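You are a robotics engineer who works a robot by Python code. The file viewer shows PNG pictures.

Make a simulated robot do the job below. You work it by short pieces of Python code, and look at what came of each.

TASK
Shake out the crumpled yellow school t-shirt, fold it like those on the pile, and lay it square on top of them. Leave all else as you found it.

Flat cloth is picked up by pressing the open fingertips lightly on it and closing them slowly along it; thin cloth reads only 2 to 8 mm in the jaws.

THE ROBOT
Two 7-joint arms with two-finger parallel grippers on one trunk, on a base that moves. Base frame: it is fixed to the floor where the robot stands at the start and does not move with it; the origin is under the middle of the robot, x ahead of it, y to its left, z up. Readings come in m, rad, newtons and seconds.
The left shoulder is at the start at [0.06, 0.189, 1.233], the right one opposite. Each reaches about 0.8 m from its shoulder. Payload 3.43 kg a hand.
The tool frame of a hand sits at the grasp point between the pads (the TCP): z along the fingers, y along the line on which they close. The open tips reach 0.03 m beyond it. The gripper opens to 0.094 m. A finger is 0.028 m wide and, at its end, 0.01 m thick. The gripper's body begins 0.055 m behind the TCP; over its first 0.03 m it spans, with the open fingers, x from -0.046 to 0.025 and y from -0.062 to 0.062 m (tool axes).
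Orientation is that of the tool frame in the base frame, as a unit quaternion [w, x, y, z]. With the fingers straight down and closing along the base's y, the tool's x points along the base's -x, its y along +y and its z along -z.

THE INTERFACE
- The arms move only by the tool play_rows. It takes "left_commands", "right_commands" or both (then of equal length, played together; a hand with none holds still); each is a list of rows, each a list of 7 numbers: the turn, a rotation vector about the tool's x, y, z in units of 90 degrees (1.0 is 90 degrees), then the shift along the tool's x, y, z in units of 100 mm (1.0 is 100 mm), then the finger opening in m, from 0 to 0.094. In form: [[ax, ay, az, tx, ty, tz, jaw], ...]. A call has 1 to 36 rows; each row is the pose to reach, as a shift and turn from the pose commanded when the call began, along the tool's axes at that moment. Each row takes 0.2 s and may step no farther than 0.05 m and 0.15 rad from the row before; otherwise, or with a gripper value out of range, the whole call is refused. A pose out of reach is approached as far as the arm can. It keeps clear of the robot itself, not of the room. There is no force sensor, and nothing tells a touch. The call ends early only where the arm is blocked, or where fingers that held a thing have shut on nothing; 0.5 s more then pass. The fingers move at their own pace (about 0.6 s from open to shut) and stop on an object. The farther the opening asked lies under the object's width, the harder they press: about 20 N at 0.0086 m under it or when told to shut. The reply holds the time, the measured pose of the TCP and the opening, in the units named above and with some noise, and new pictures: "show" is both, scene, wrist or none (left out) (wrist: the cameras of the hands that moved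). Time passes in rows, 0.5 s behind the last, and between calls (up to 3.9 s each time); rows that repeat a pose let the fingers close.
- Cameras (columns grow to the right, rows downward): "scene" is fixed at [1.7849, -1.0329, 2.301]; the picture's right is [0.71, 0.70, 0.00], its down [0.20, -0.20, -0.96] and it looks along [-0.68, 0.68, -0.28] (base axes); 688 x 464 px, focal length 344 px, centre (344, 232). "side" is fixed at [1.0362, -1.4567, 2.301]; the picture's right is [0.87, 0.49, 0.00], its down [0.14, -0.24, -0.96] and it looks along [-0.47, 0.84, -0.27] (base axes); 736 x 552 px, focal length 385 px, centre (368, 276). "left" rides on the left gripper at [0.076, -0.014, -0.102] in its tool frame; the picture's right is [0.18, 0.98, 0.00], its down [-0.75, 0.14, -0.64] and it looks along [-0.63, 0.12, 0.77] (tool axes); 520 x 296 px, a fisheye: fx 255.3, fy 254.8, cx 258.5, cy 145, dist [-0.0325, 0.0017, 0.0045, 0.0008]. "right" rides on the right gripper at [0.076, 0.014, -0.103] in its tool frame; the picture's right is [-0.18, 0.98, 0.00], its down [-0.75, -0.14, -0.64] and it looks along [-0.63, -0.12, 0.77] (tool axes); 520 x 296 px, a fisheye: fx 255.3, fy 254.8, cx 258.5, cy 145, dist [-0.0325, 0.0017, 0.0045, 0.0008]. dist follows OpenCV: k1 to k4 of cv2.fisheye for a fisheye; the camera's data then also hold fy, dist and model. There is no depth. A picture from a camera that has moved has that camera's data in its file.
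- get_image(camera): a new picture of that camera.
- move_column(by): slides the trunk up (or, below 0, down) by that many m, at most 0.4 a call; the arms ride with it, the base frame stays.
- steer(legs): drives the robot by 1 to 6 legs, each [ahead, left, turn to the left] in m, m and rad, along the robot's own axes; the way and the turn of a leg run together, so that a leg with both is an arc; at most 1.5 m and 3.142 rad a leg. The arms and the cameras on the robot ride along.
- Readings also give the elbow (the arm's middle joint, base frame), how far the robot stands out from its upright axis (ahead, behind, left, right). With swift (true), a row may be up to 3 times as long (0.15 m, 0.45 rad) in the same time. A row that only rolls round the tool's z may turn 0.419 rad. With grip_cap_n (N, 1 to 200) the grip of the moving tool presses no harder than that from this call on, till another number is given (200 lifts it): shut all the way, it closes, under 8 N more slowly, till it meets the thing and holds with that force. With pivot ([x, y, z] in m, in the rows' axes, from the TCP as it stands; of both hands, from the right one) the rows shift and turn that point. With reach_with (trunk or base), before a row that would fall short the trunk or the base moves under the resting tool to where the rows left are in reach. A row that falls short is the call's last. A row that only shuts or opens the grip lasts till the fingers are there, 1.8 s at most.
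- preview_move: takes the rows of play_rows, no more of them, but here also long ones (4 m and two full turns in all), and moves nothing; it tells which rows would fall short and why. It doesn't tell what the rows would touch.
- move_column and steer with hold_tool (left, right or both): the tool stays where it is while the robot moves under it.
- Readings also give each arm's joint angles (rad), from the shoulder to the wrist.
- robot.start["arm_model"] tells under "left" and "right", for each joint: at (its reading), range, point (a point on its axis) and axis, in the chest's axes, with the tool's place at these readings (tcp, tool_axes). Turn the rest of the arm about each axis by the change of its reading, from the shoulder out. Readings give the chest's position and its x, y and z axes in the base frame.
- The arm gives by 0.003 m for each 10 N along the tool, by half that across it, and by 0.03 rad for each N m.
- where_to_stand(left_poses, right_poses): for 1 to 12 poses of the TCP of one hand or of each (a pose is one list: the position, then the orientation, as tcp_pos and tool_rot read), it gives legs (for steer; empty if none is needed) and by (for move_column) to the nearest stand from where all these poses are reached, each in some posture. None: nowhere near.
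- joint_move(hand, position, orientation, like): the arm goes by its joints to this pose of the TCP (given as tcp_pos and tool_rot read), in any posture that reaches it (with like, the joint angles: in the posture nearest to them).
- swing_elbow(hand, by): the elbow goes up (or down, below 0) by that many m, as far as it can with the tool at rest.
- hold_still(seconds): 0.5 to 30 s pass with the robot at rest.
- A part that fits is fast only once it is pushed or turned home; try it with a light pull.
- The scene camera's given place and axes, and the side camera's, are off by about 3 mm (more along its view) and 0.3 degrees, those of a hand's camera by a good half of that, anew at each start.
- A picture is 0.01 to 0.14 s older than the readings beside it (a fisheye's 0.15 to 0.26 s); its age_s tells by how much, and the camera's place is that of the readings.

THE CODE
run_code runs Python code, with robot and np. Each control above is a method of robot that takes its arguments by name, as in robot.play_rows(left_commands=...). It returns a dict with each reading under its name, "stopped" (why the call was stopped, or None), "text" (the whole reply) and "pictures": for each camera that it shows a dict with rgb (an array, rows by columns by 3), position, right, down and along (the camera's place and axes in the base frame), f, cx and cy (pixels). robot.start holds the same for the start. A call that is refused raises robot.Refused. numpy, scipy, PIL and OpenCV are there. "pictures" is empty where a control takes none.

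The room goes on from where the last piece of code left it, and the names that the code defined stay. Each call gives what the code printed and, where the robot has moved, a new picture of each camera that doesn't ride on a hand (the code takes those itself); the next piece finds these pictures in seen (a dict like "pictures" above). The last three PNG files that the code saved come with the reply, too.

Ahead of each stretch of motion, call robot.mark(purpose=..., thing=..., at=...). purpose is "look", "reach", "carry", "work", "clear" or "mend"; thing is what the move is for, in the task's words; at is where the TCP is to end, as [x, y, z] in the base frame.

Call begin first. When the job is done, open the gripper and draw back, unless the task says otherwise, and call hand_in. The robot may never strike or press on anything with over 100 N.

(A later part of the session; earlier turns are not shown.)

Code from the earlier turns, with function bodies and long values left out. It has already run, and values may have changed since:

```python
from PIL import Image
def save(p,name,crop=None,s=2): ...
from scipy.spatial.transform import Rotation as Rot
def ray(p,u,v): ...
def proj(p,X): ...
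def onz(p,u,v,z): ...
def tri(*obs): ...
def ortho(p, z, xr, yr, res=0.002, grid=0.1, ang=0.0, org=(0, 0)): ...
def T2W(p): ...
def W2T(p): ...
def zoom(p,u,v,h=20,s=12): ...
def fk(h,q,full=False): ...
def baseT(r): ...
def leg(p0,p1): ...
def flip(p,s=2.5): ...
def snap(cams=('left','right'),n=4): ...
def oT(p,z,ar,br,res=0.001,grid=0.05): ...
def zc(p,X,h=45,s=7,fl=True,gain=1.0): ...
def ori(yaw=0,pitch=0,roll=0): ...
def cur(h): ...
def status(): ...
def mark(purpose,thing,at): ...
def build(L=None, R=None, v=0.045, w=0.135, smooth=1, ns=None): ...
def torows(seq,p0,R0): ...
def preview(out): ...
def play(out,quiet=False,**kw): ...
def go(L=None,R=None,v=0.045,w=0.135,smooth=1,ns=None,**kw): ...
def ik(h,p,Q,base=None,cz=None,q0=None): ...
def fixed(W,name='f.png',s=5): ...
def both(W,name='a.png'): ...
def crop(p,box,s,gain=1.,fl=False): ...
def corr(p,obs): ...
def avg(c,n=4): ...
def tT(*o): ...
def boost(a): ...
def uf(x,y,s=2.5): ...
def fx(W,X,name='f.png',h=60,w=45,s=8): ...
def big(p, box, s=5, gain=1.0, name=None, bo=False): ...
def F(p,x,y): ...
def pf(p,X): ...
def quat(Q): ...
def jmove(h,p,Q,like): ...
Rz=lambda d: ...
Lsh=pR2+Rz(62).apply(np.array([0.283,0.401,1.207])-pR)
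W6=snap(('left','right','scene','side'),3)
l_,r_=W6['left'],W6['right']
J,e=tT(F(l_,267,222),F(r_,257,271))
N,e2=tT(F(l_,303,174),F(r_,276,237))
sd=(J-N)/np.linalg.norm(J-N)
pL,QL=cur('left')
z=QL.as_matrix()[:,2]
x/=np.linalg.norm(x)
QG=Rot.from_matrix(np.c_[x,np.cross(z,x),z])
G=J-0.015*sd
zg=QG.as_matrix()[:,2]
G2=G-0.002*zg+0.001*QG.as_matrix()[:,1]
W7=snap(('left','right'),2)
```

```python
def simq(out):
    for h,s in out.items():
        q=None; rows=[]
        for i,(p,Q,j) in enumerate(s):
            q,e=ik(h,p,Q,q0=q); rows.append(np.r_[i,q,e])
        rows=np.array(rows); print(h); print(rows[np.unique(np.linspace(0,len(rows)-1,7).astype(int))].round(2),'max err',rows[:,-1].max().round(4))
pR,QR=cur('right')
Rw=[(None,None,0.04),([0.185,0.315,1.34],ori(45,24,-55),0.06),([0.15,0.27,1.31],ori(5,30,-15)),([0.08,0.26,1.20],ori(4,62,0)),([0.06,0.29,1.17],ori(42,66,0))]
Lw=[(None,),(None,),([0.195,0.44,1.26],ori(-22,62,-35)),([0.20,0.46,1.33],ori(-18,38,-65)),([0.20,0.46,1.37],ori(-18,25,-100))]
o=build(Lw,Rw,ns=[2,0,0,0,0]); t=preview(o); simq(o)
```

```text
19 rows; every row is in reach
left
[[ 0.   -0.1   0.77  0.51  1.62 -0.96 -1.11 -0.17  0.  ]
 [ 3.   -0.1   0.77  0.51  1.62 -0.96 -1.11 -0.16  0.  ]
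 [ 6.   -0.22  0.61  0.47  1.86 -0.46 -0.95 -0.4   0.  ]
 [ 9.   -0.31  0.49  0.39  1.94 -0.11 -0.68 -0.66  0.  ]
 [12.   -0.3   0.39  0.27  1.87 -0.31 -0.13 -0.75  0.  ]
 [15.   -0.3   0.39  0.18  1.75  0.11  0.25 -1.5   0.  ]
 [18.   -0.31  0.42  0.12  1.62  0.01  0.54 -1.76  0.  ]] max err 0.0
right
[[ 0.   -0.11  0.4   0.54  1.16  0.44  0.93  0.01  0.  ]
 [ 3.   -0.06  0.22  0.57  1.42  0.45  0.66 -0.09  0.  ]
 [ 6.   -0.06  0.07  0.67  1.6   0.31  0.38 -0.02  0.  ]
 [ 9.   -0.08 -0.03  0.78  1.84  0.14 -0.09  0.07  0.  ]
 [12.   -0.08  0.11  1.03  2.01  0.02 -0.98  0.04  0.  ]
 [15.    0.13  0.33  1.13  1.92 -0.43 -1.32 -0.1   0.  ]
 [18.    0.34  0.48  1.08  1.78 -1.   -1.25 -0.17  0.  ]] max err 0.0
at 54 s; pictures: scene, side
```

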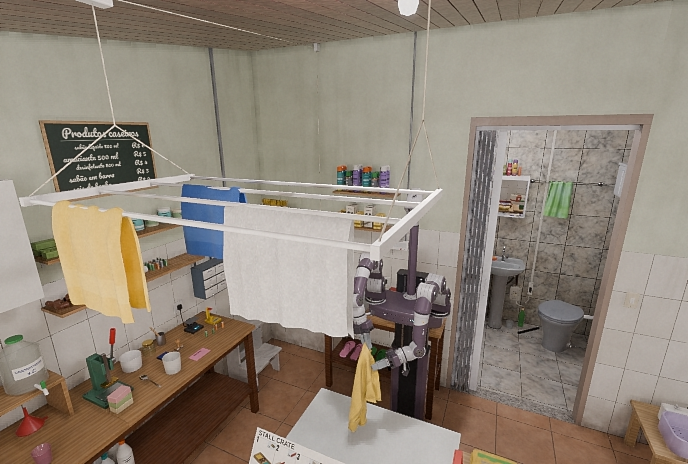

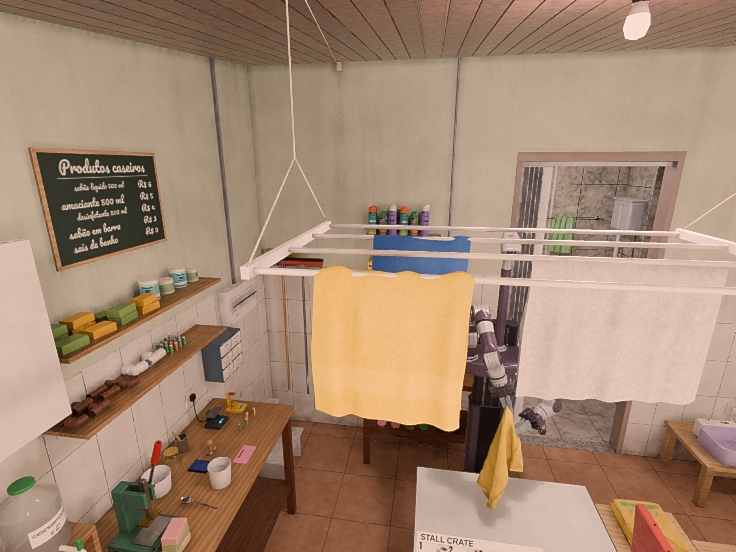

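```python
mark('reach','other shoulder of the t-shirt',[0.17,0.41,1.14]); play(o)
```

```text
t 59.8 stopped None base [-0.3454  0.4242  0.0023] chest z 1.4185
  left [0.2005 0.4596 1.3691] z [ 0.4  -0.13 -0.91] y [ 0.8  -0.44  0.42] w 0.0028 q [-0.3   0.56 -0.14  1.77  0.01  0.52 -1.76]
  right [0.0607 0.29   1.1696] z [ 0.68  0.61 -0.41] y [-0.67  0.74  0.  ] w 0.0596 q [ 0.33  0.27  1.37  1.56 -1.04 -1.18 -0.05]
at 60 s; pictures: scene, side
```

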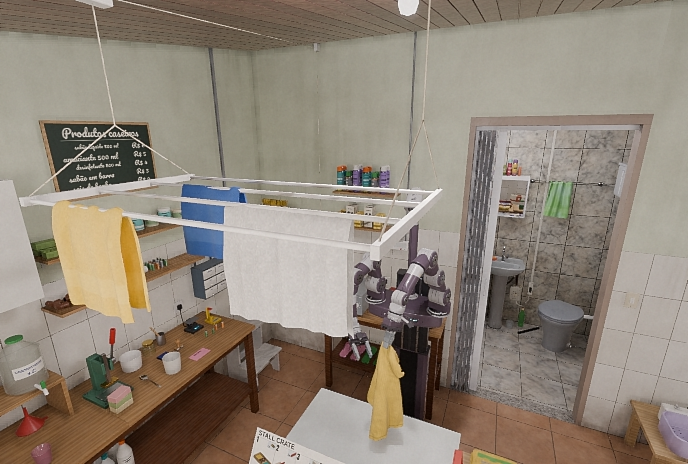

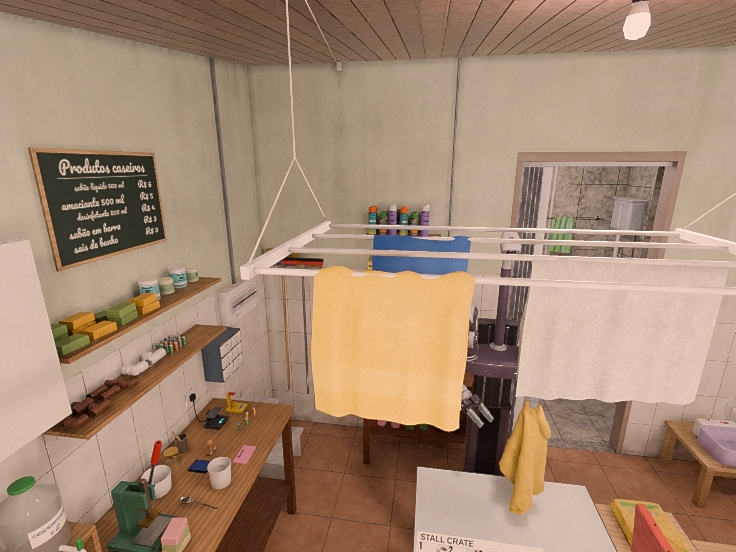

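```python
W8=snap(('left','right','scene','side'),3); both(W8); fx(W8,[0.22,0.44,1.12])
```

```text
scene crop origin 335 328 scale 8
side crop origin 477 394 scale 8
at 62 s; pictures: a.png, f.png
```

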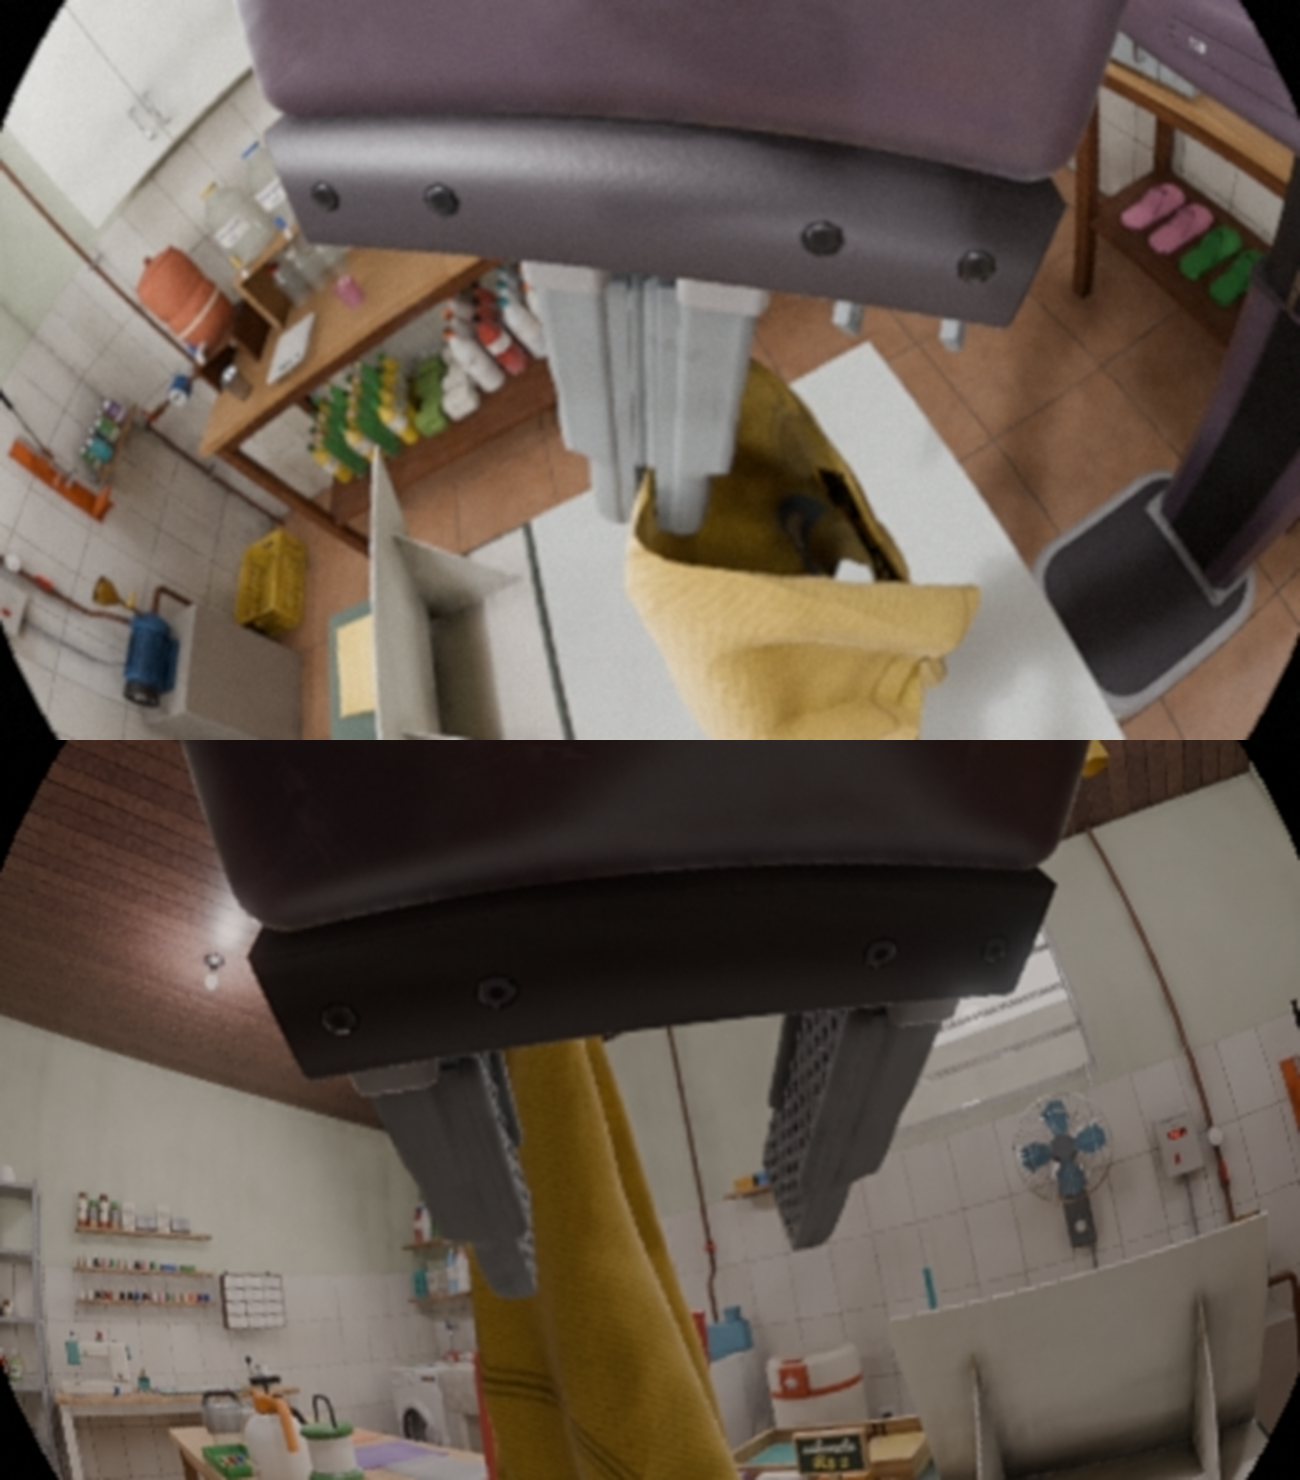

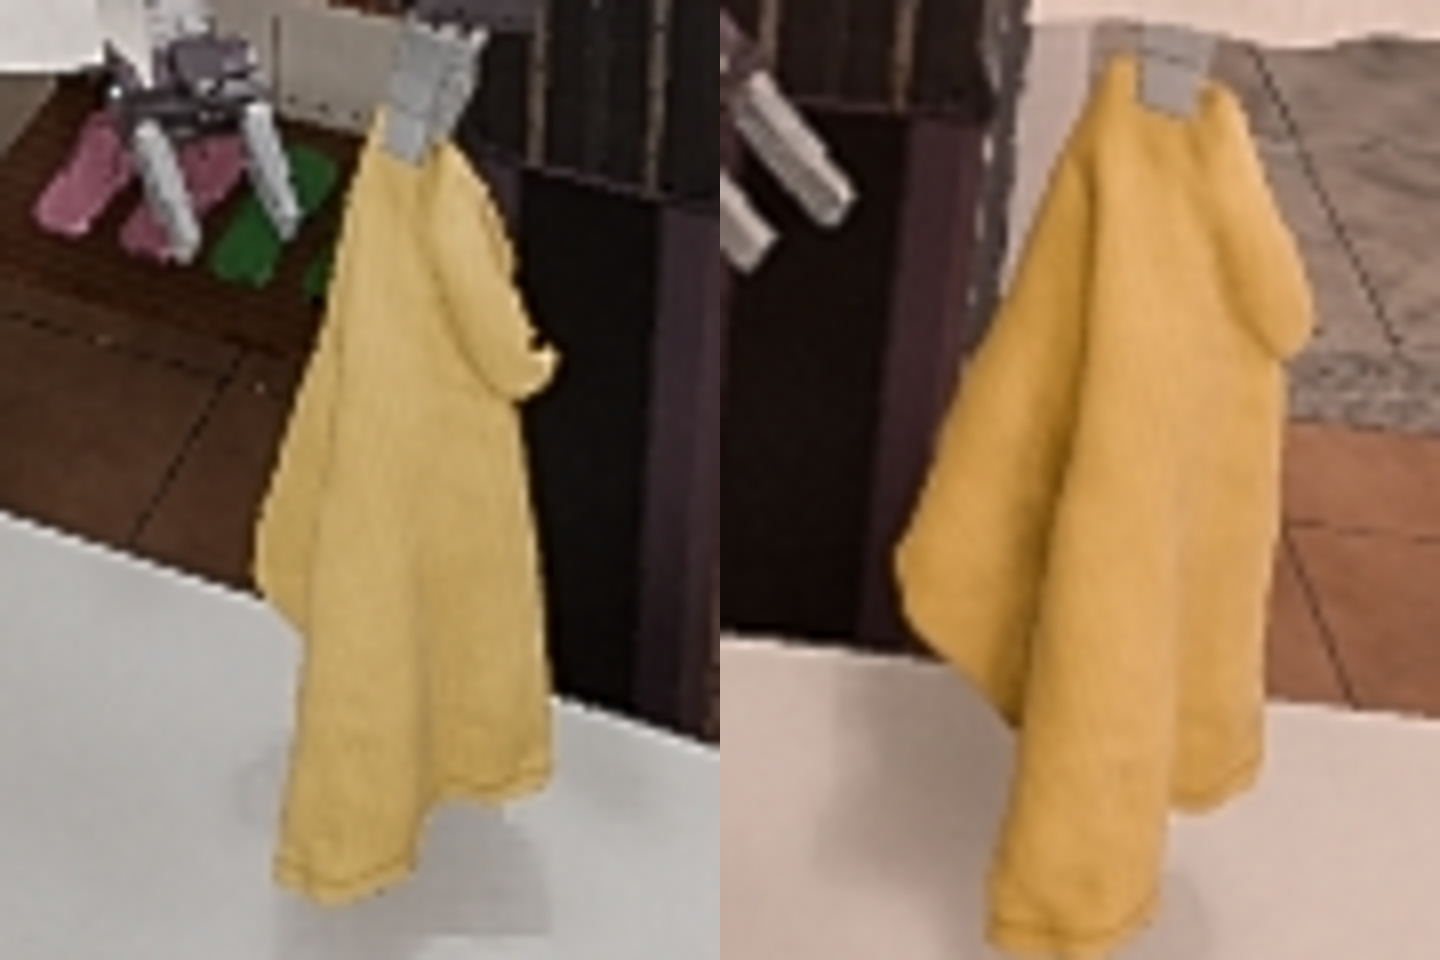

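```python
o=build([([0.21,0.47,1.37],ori(-16,26,-15))],[([0.065,0.30,1.14],ori(45,68,0))],w=0.11); t=preview(o)
if 'every row is in reach' in t: play(o)
```

```text
14 rows; every row is in reach
t 66.2 stopped None base [-0.3454  0.4242  0.0023] chest z 1.4185
  left [0.2097 0.4706 1.3701] z [ 0.42 -0.12 -0.9 ] y [0.49 0.86 0.12] w 0.0028 q [-0.28  0.54 -0.1   1.75  0.    0.49 -0.26]
  right [0.0651 0.3004 1.1401] z [ 0.66  0.66 -0.37] y [-0.71  0.71 -0.  ] w 0.0596 q [ 0.31  0.44  1.38  1.4  -1.07 -1.23 -0.08]
at 66 s; pictures: scene, side
```

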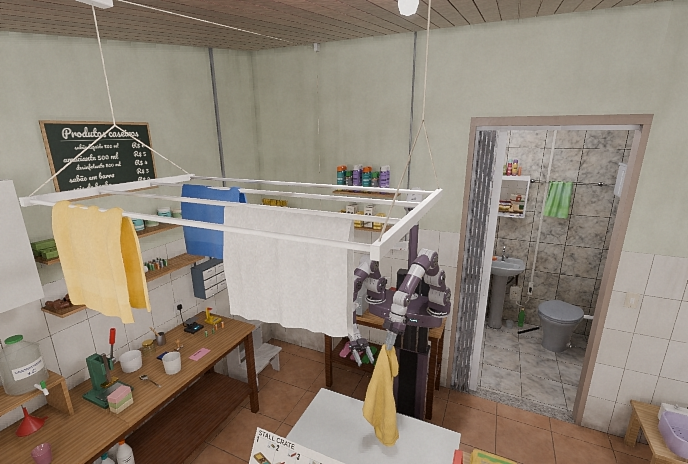

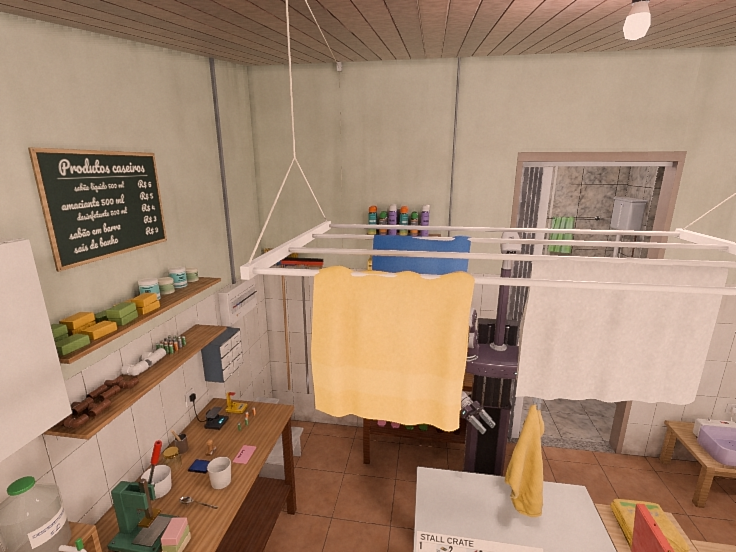

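```python
W9=snap(('left','right','scene','side'),3); both(W9); fx(W9,[0.22,0.44,1.12])
```

```text
scene crop origin 335 328 scale 8
side crop origin 477 394 scale 8
at 68 s; pictures: a.png, f.png
```

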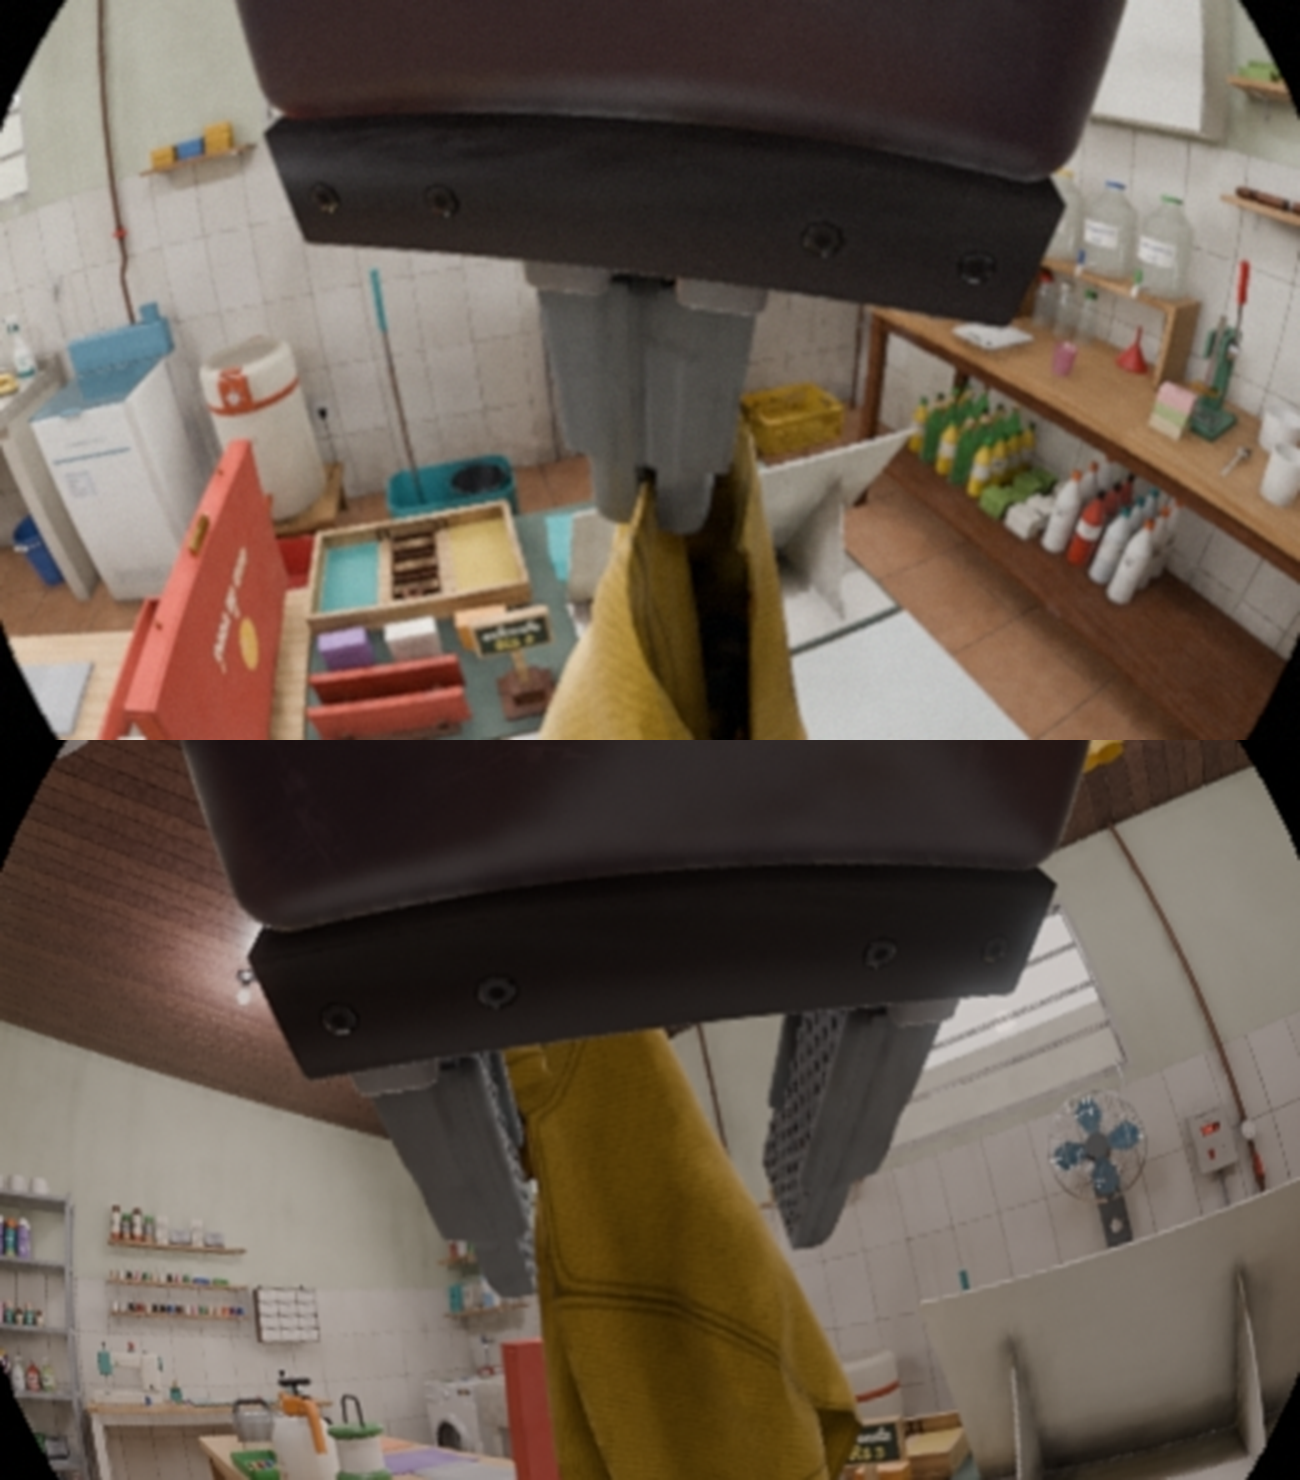

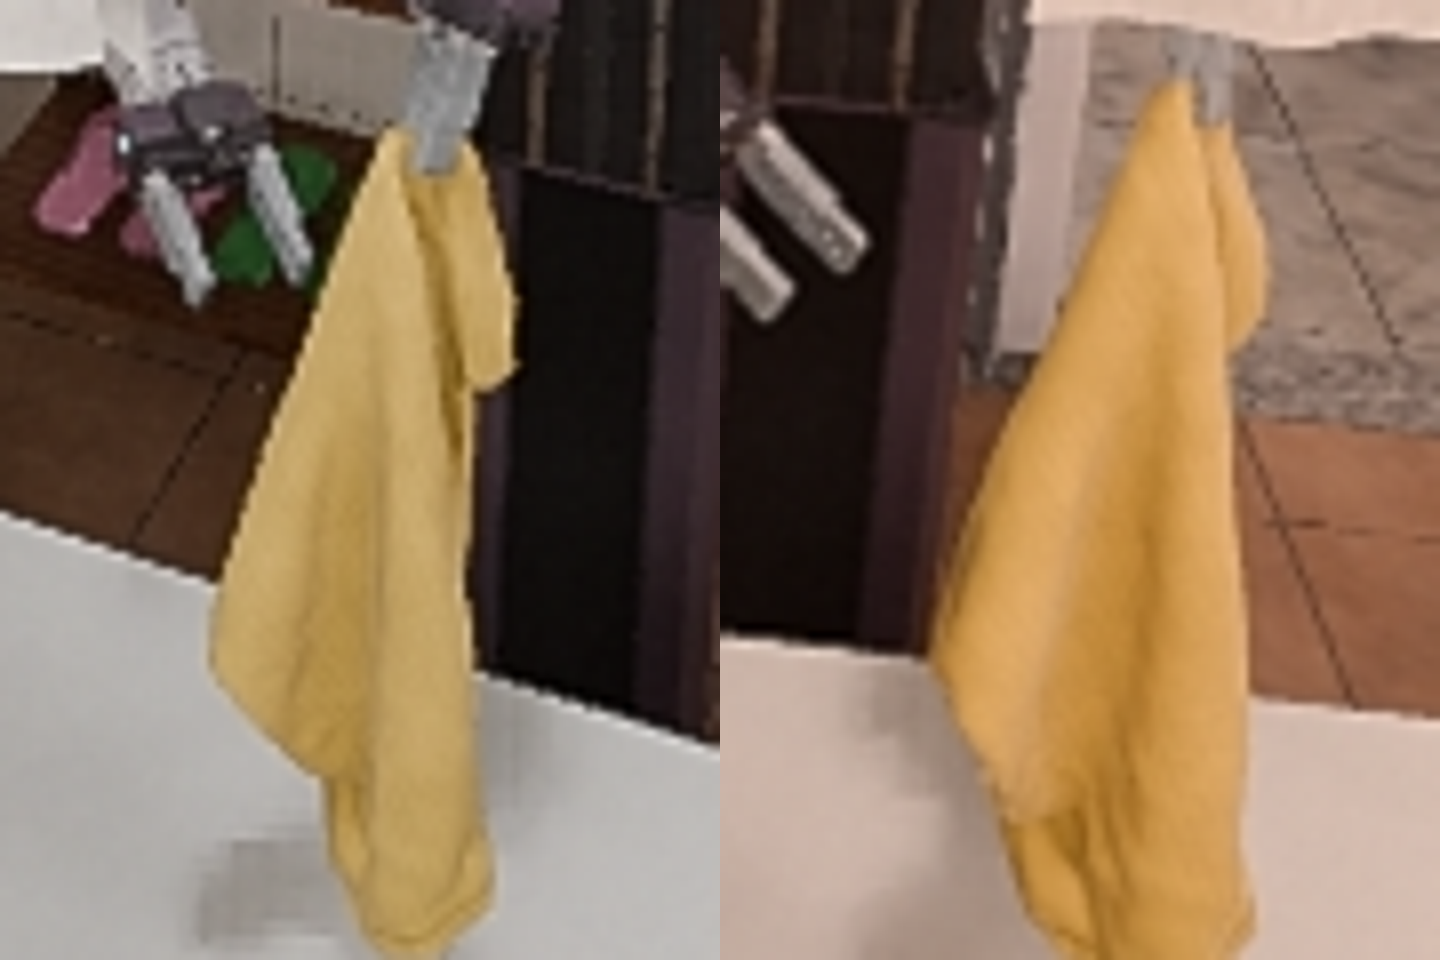

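```python
pL,QL=cur('left')
o=build([([0.215,0.46,1.37],Rz(45)*QL)],[([0.075,0.335,1.165],ori(17,70,0),0.055)],w=0.09); t=preview(o); simq(o)
if 'every row is in reach' in t: play(o)
```

```text
9 rows; every row is in reach
left
[[ 0.   -0.3   0.55 -0.1   1.74 -0.1   0.5  -0.08  0.  ]
 [ 1.   -0.32  0.56 -0.1   1.73 -0.19  0.52  0.1   0.  ]
 [ 2.   -0.34  0.57 -0.1   1.71 -0.28  0.55  0.26  0.  ]
 [ 4.   -0.38  0.59 -0.1   1.67 -0.4   0.62  0.55  0.  ]
 [ 5.   -0.4   0.61 -0.11  1.64 -0.44  0.67  0.68  0.  ]
 [ 6.   -0.41  0.63 -0.12  1.62 -0.47  0.72  0.79  0.  ]
 [ 8.   -0.44  0.7  -0.17  1.57 -0.51  0.83  0.98  0.  ]] max err 0.0
right
[[ 0.    0.28  0.41  1.41  1.42 -0.97 -1.25 -0.1   0.  ]
 [ 1.    0.23  0.39  1.42  1.45 -0.87 -1.28 -0.11  0.  ]
 [ 2.    0.18  0.38  1.43  1.48 -0.76 -1.3  -0.11  0.  ]
 [ 4.    0.05  0.35  1.45  1.52 -0.54 -1.36 -0.1   0.  ]
 [ 5.   -0.02  0.33  1.46  1.54 -0.42 -1.38 -0.08  0.  ]
 [ 6.   -0.09  0.32  1.46  1.56 -0.3  -1.4  -0.06  0.  ]
 [ 8.   -0.24  0.3   1.45  1.58 -0.05 -1.42 -0.01  0.  ]] max err 0.0
t 70.5 stopped None base [-0.3454  0.4242  0.0023] chest z 1.4185
  left [0.2149 0.4603 1.3702] z [ 0.39  0.22 -0.9 ] y [-0.27  0.96  0.12] w 0.0028 q [-0.44  0.66 -0.11  1.54 -0.51  0.83  0.99]
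  right [0.0753 0.3348 1.1648] z [ 0.9   0.27 -0.34] y [-0.29  0.96 -0.  ] w 0.0568 q [-0.25  0.27  1.48  1.56 -0.05 -1.4  -0.01]
at 71 s; pictures: scene, side
```

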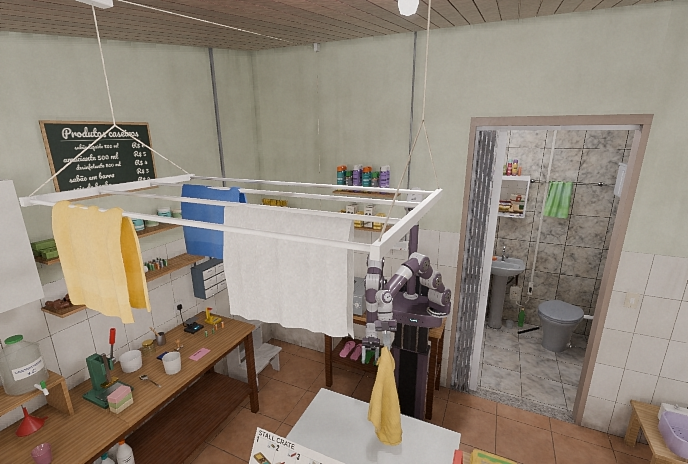

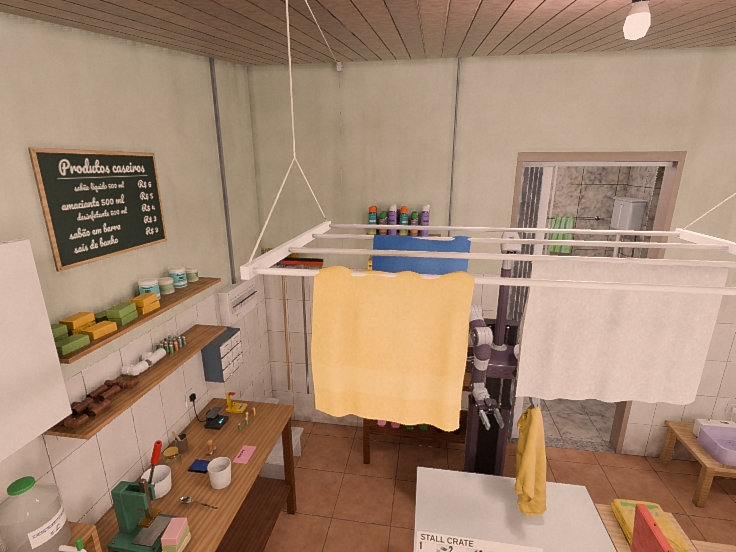

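```python
W10=snap(('left','right','scene','side'),3); both(W10); fx(W10,[0.22,0.44,1.12])
Image.fromarray(np.hstack([big(W9['right'],(190,100,350,296),5,1.6,bo=True),big(W10['right'],(190,100,350,296),5,1.6,bo=True)])).save('b.png')
```

```text
scene crop origin 335 328 scale 8
side crop origin 477 394 scale 8
at 71 s; pictures: a.png, f.png, b.png
```

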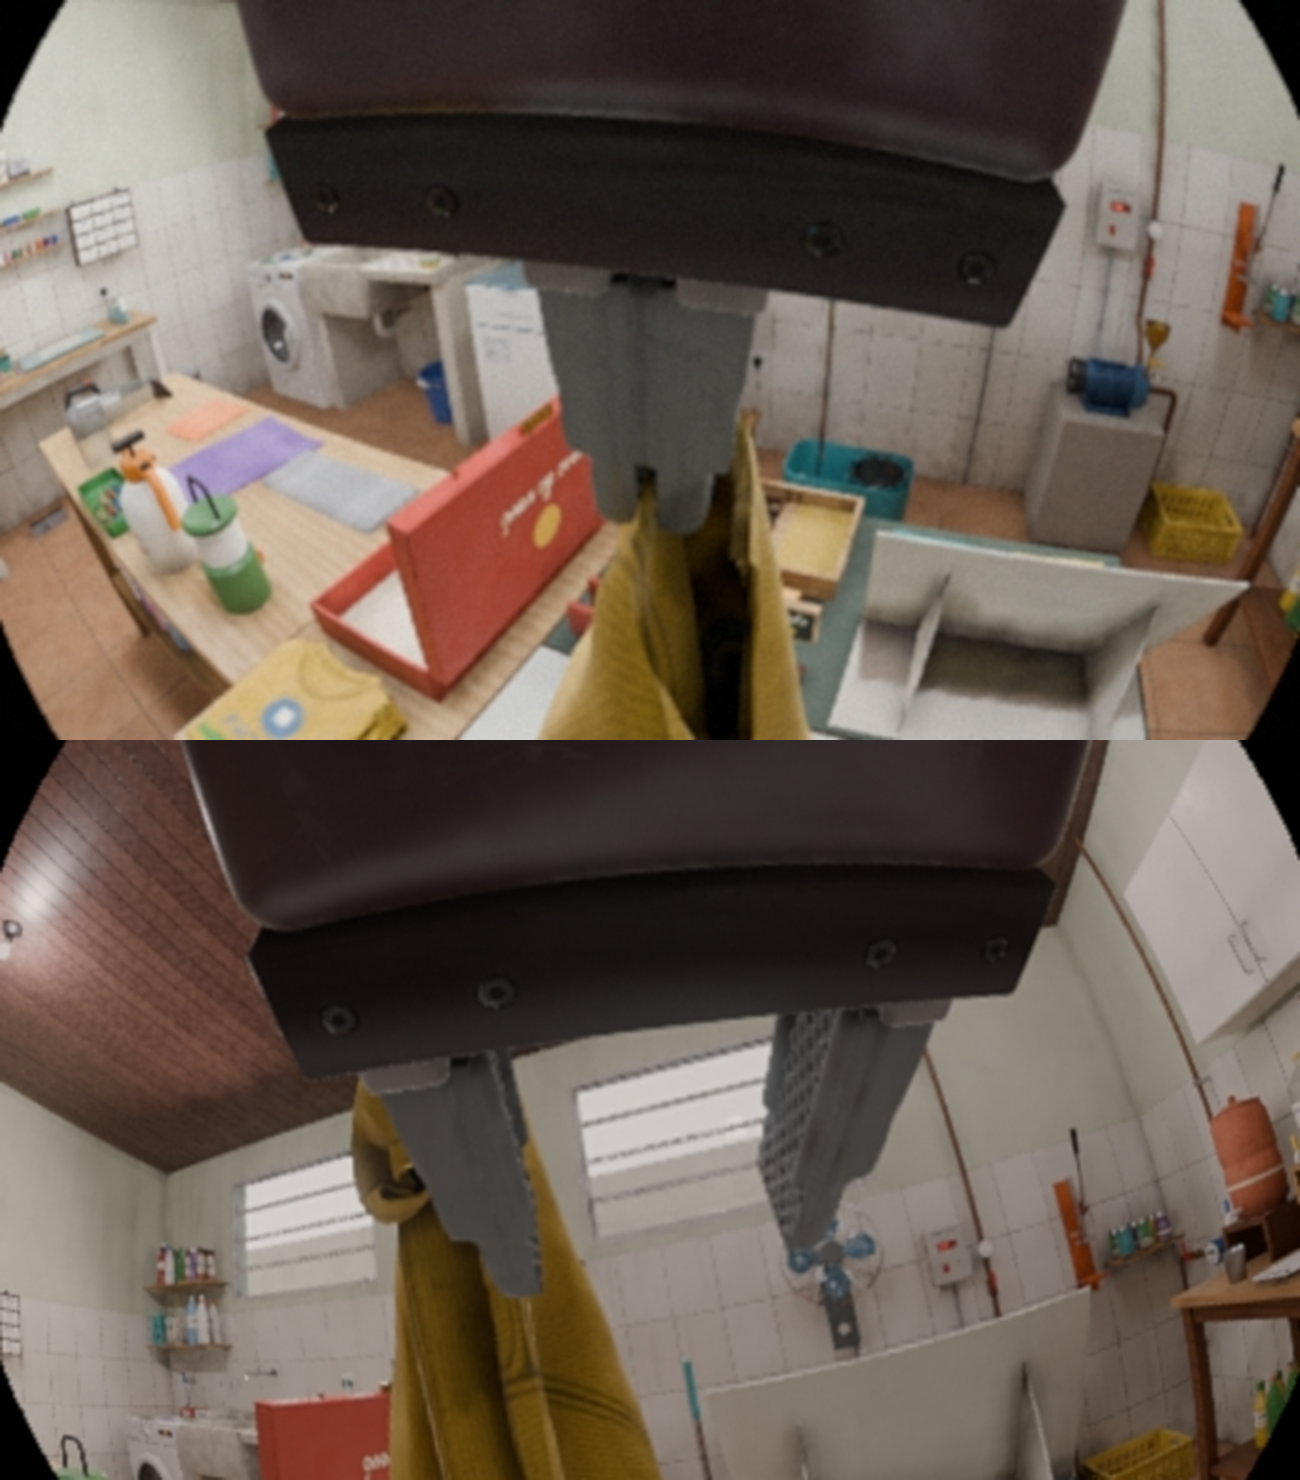

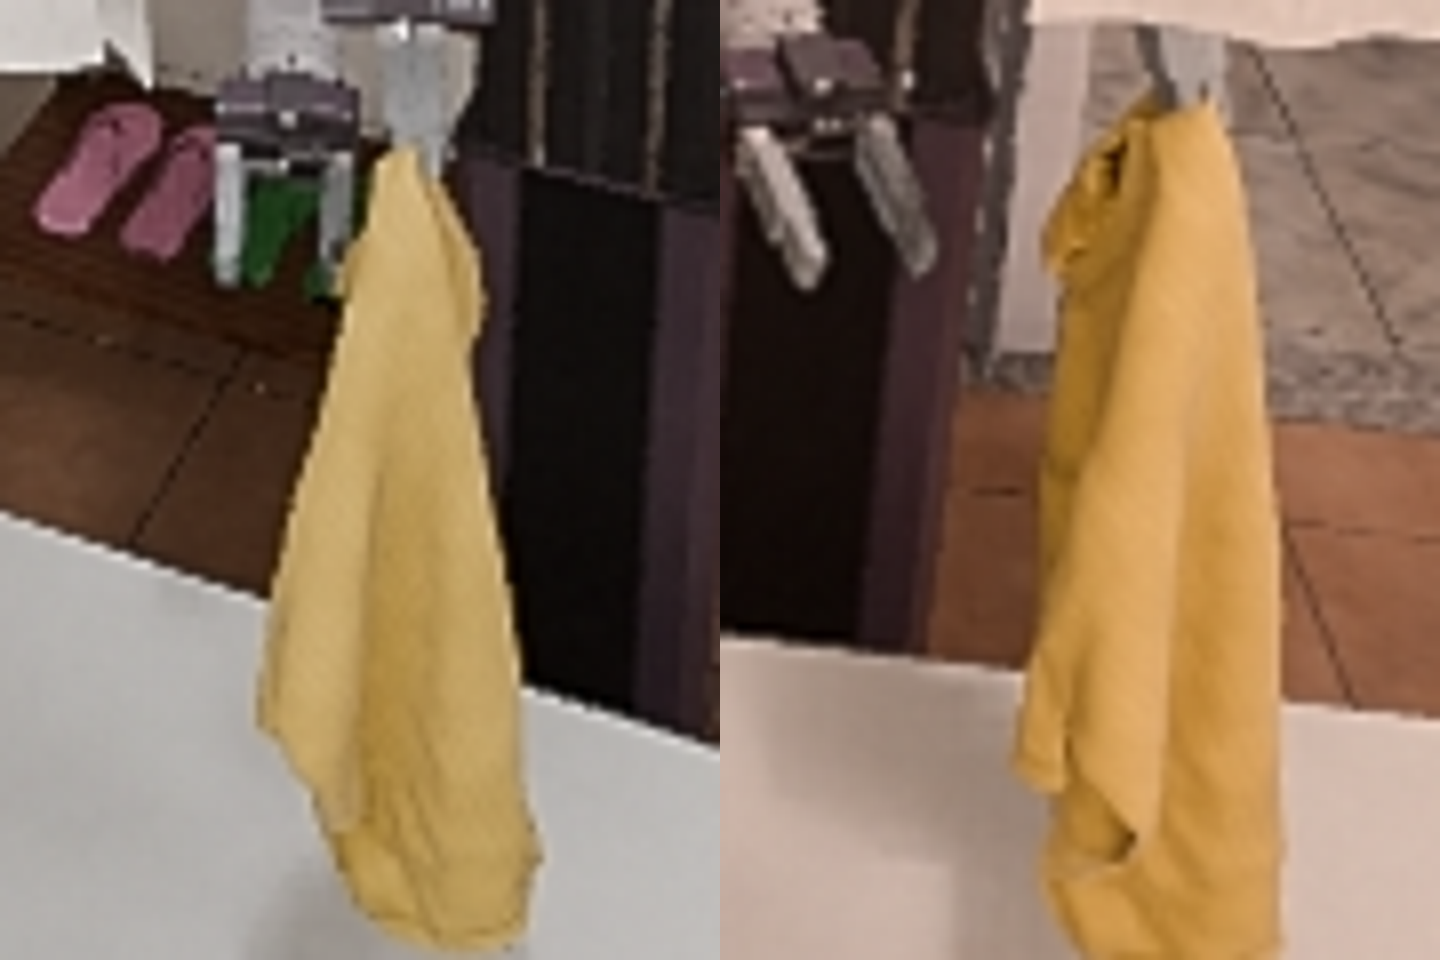

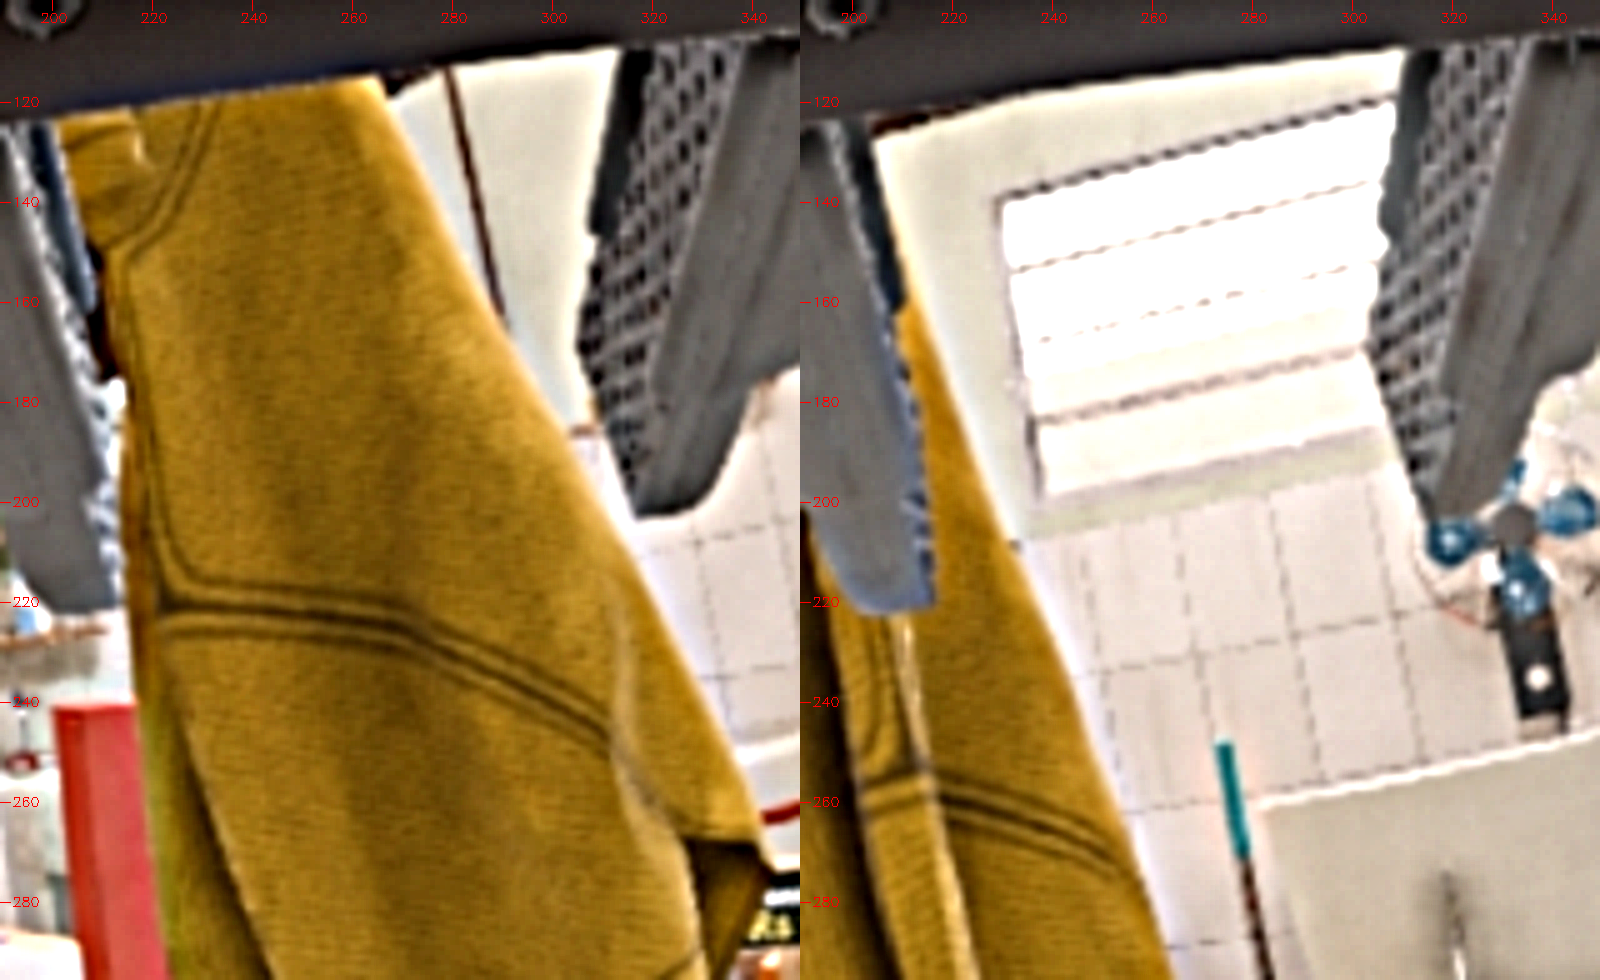

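```python
def moved(p,p0,p1,dR):
    # camera p re-expressed after the cloth moved rigidly from pivot p0 to p1 (table frame) with rotation dR about z
    q=dict(p); q['position']=T2W(p1+dR.apply(W2T(p['position'])-p0))
    for k in ('right','down','along'): q[k]=dR.apply(p[k])
    return q
m9=moved(W9['right'],pL,cur('left')[0],Rz(45))
J,e=tT(F(m9,221,221),F(W10['right'],211,255)); print(J,e)
J2,e=tT(F(W10['right'],211,255),(W10['side'],477+325/8-.5,394+465/8-.5)); print(J2,e)
o_,d_=ray(*F(m9,210,149)); 
N,e=tT(F(m9,214,185),F(W10['right'],207,225)); print(N,e)
pR,QR=cur('right'); print(QR.inv().apply(J-pR), np.linalg.norm(J-cur('left')[0]))
```

```text
[0.1946 0.4226 1.1202] [0.0035, 0.0035]
[0.2024 0.4254 1.1155] [0.0013, 0.0013]
[0.193  0.4194 1.1581] [0.0101, 0.0101]
[-0.006   0.0492  0.1465] 0.25367488540427235
at 71 s; pictures: none, as the robot has not moved
```

```python
G=np.array([0.198,0.424,1.134]); QG=ori(18,72,0); zg=QG.as_matrix()[:,2]
mark('reach','other shoulder of the t-shirt',G)
go(R=[(G-0.06*zg,QG,0.044)],v=0.03)
W11=snap(('right',),3)
print(pf(W11['right'],J))
big(W11['right'],(190,100,350,296),5,1.6,bo=True,name='b.png');
```

```text
t 72.7 stopped None base [-0.3454  0.4242  0.0023] chest z 1.4186
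  left [0.2163 0.4611 1.3702] z [ 0.38  0.21 -0.9 ] y [-0.26  0.96  0.12] w 0.0028 q [-0.44  0.67 -0.11  1.53 -0.5   0.84  0.97]
  right [0.1433 0.4077 1.1524] z [ 0.9   0.3  -0.31] y [-0.31  0.95  0.  ] w 0.0436 q [-0.44  0.49  1.34  1.28  0.12 -1.22 -0.  ]
[264.8495 232.4297]
at 73 s; pictures: scene, side, b.png
```

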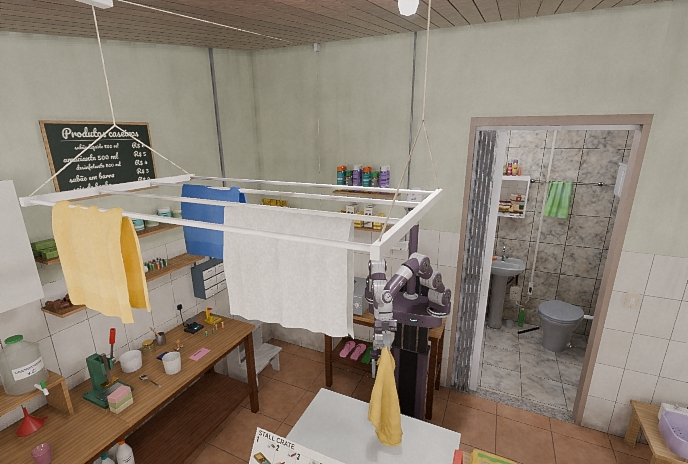

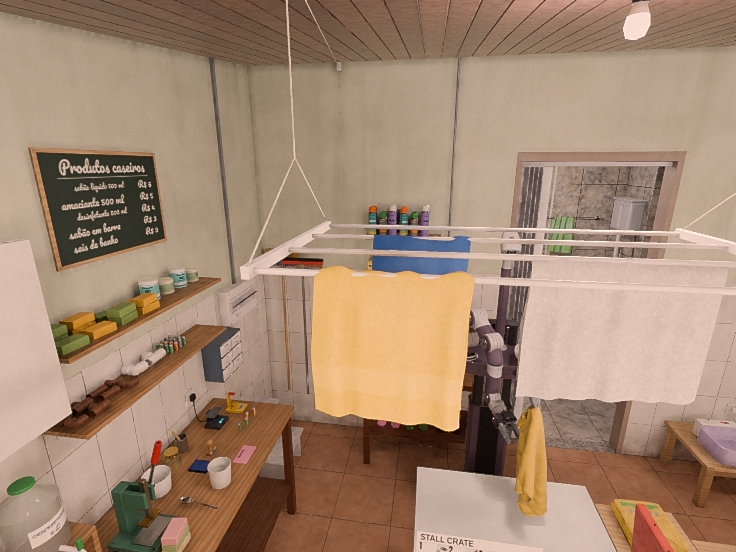

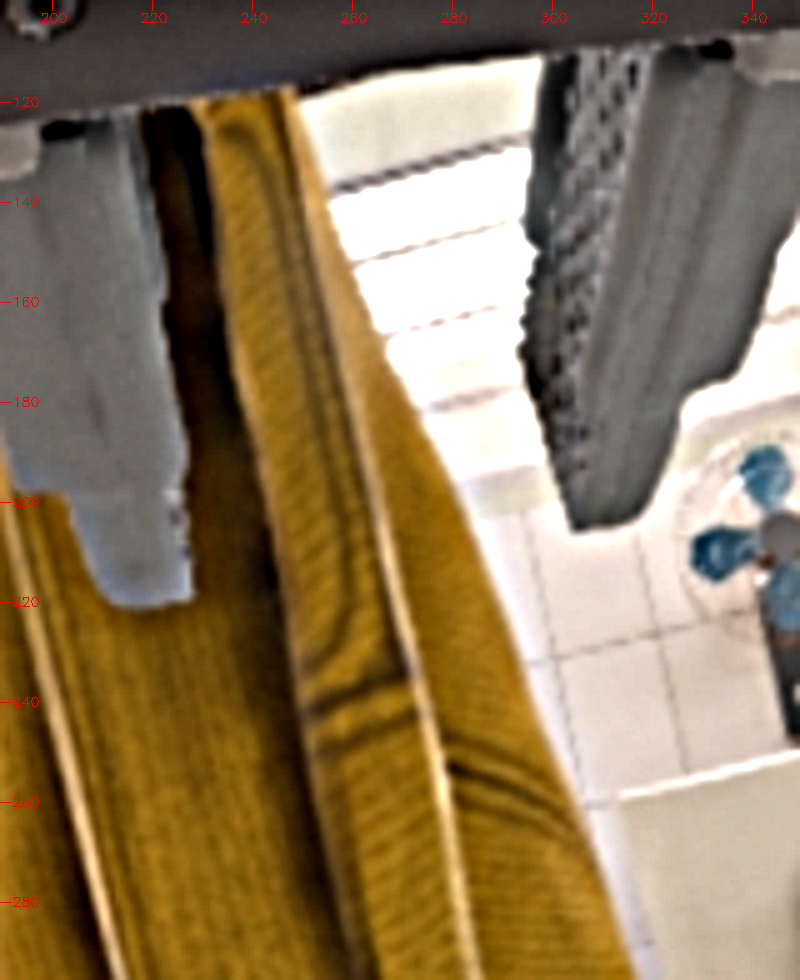

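```python
J,e=tT(F(W11['right'],268,235),F(W10['right'],211,255)); print(J,e)
J3,e=tT(F(W11['right'],268,235),F(W10['right'],211,255),F(m9,221,221)); print(J3,e)
Jm=(J+J3)/2; G=Jm+np.array([0,0,0.016]); print(G, QG.inv().apply(G-cur('right')[0]))
if np.linalg.norm(J-J3)<0.012:
    mark('reach','other shoulder of the t-shirt',G)
    go(R=[(G,QG,0.044),(None,None,0.0),(None,None,0.0)],v=[0.017,.04,.04],ns=[0,3,1])
    W12=snap(('right','left'),2)
    Image.fromarray(np.hstack([big(W12['left'],(190,100,350,296),5,1.2,bo=True),big(W12['right'],(190,100,350,296),5,1.6,bo=True)])).save('a.png')
```

```text
[0.1848 0.4185 1.1174] [0.0003, 0.0003]
[0.1945 0.4216 1.1194] [0.0017, 0.003, 0.0042]
[0.1897 0.4201 1.1344] [ 0.0023 -0.0026  0.0511]
t 75.5 stopped None base [-0.3454  0.4242  0.0023] chest z 1.4186
  left [0.2153 0.4603 1.3707] z [ 0.38  0.21 -0.9 ] y [-0.26  0.96  0.12] w 0.0028 q [-0.44  0.67 -0.11  1.53 -0.5   0.84  0.98]
  right [0.1902 0.4197 1.1348] z [ 0.9   0.29 -0.31] y [-0.31  0.95 -0.  ] w 0.0028 q [-0.41  0.66  1.22  1.1   0.1  -1.1  -0.02]
at 76 s; pictures: scene, side, a.png
```

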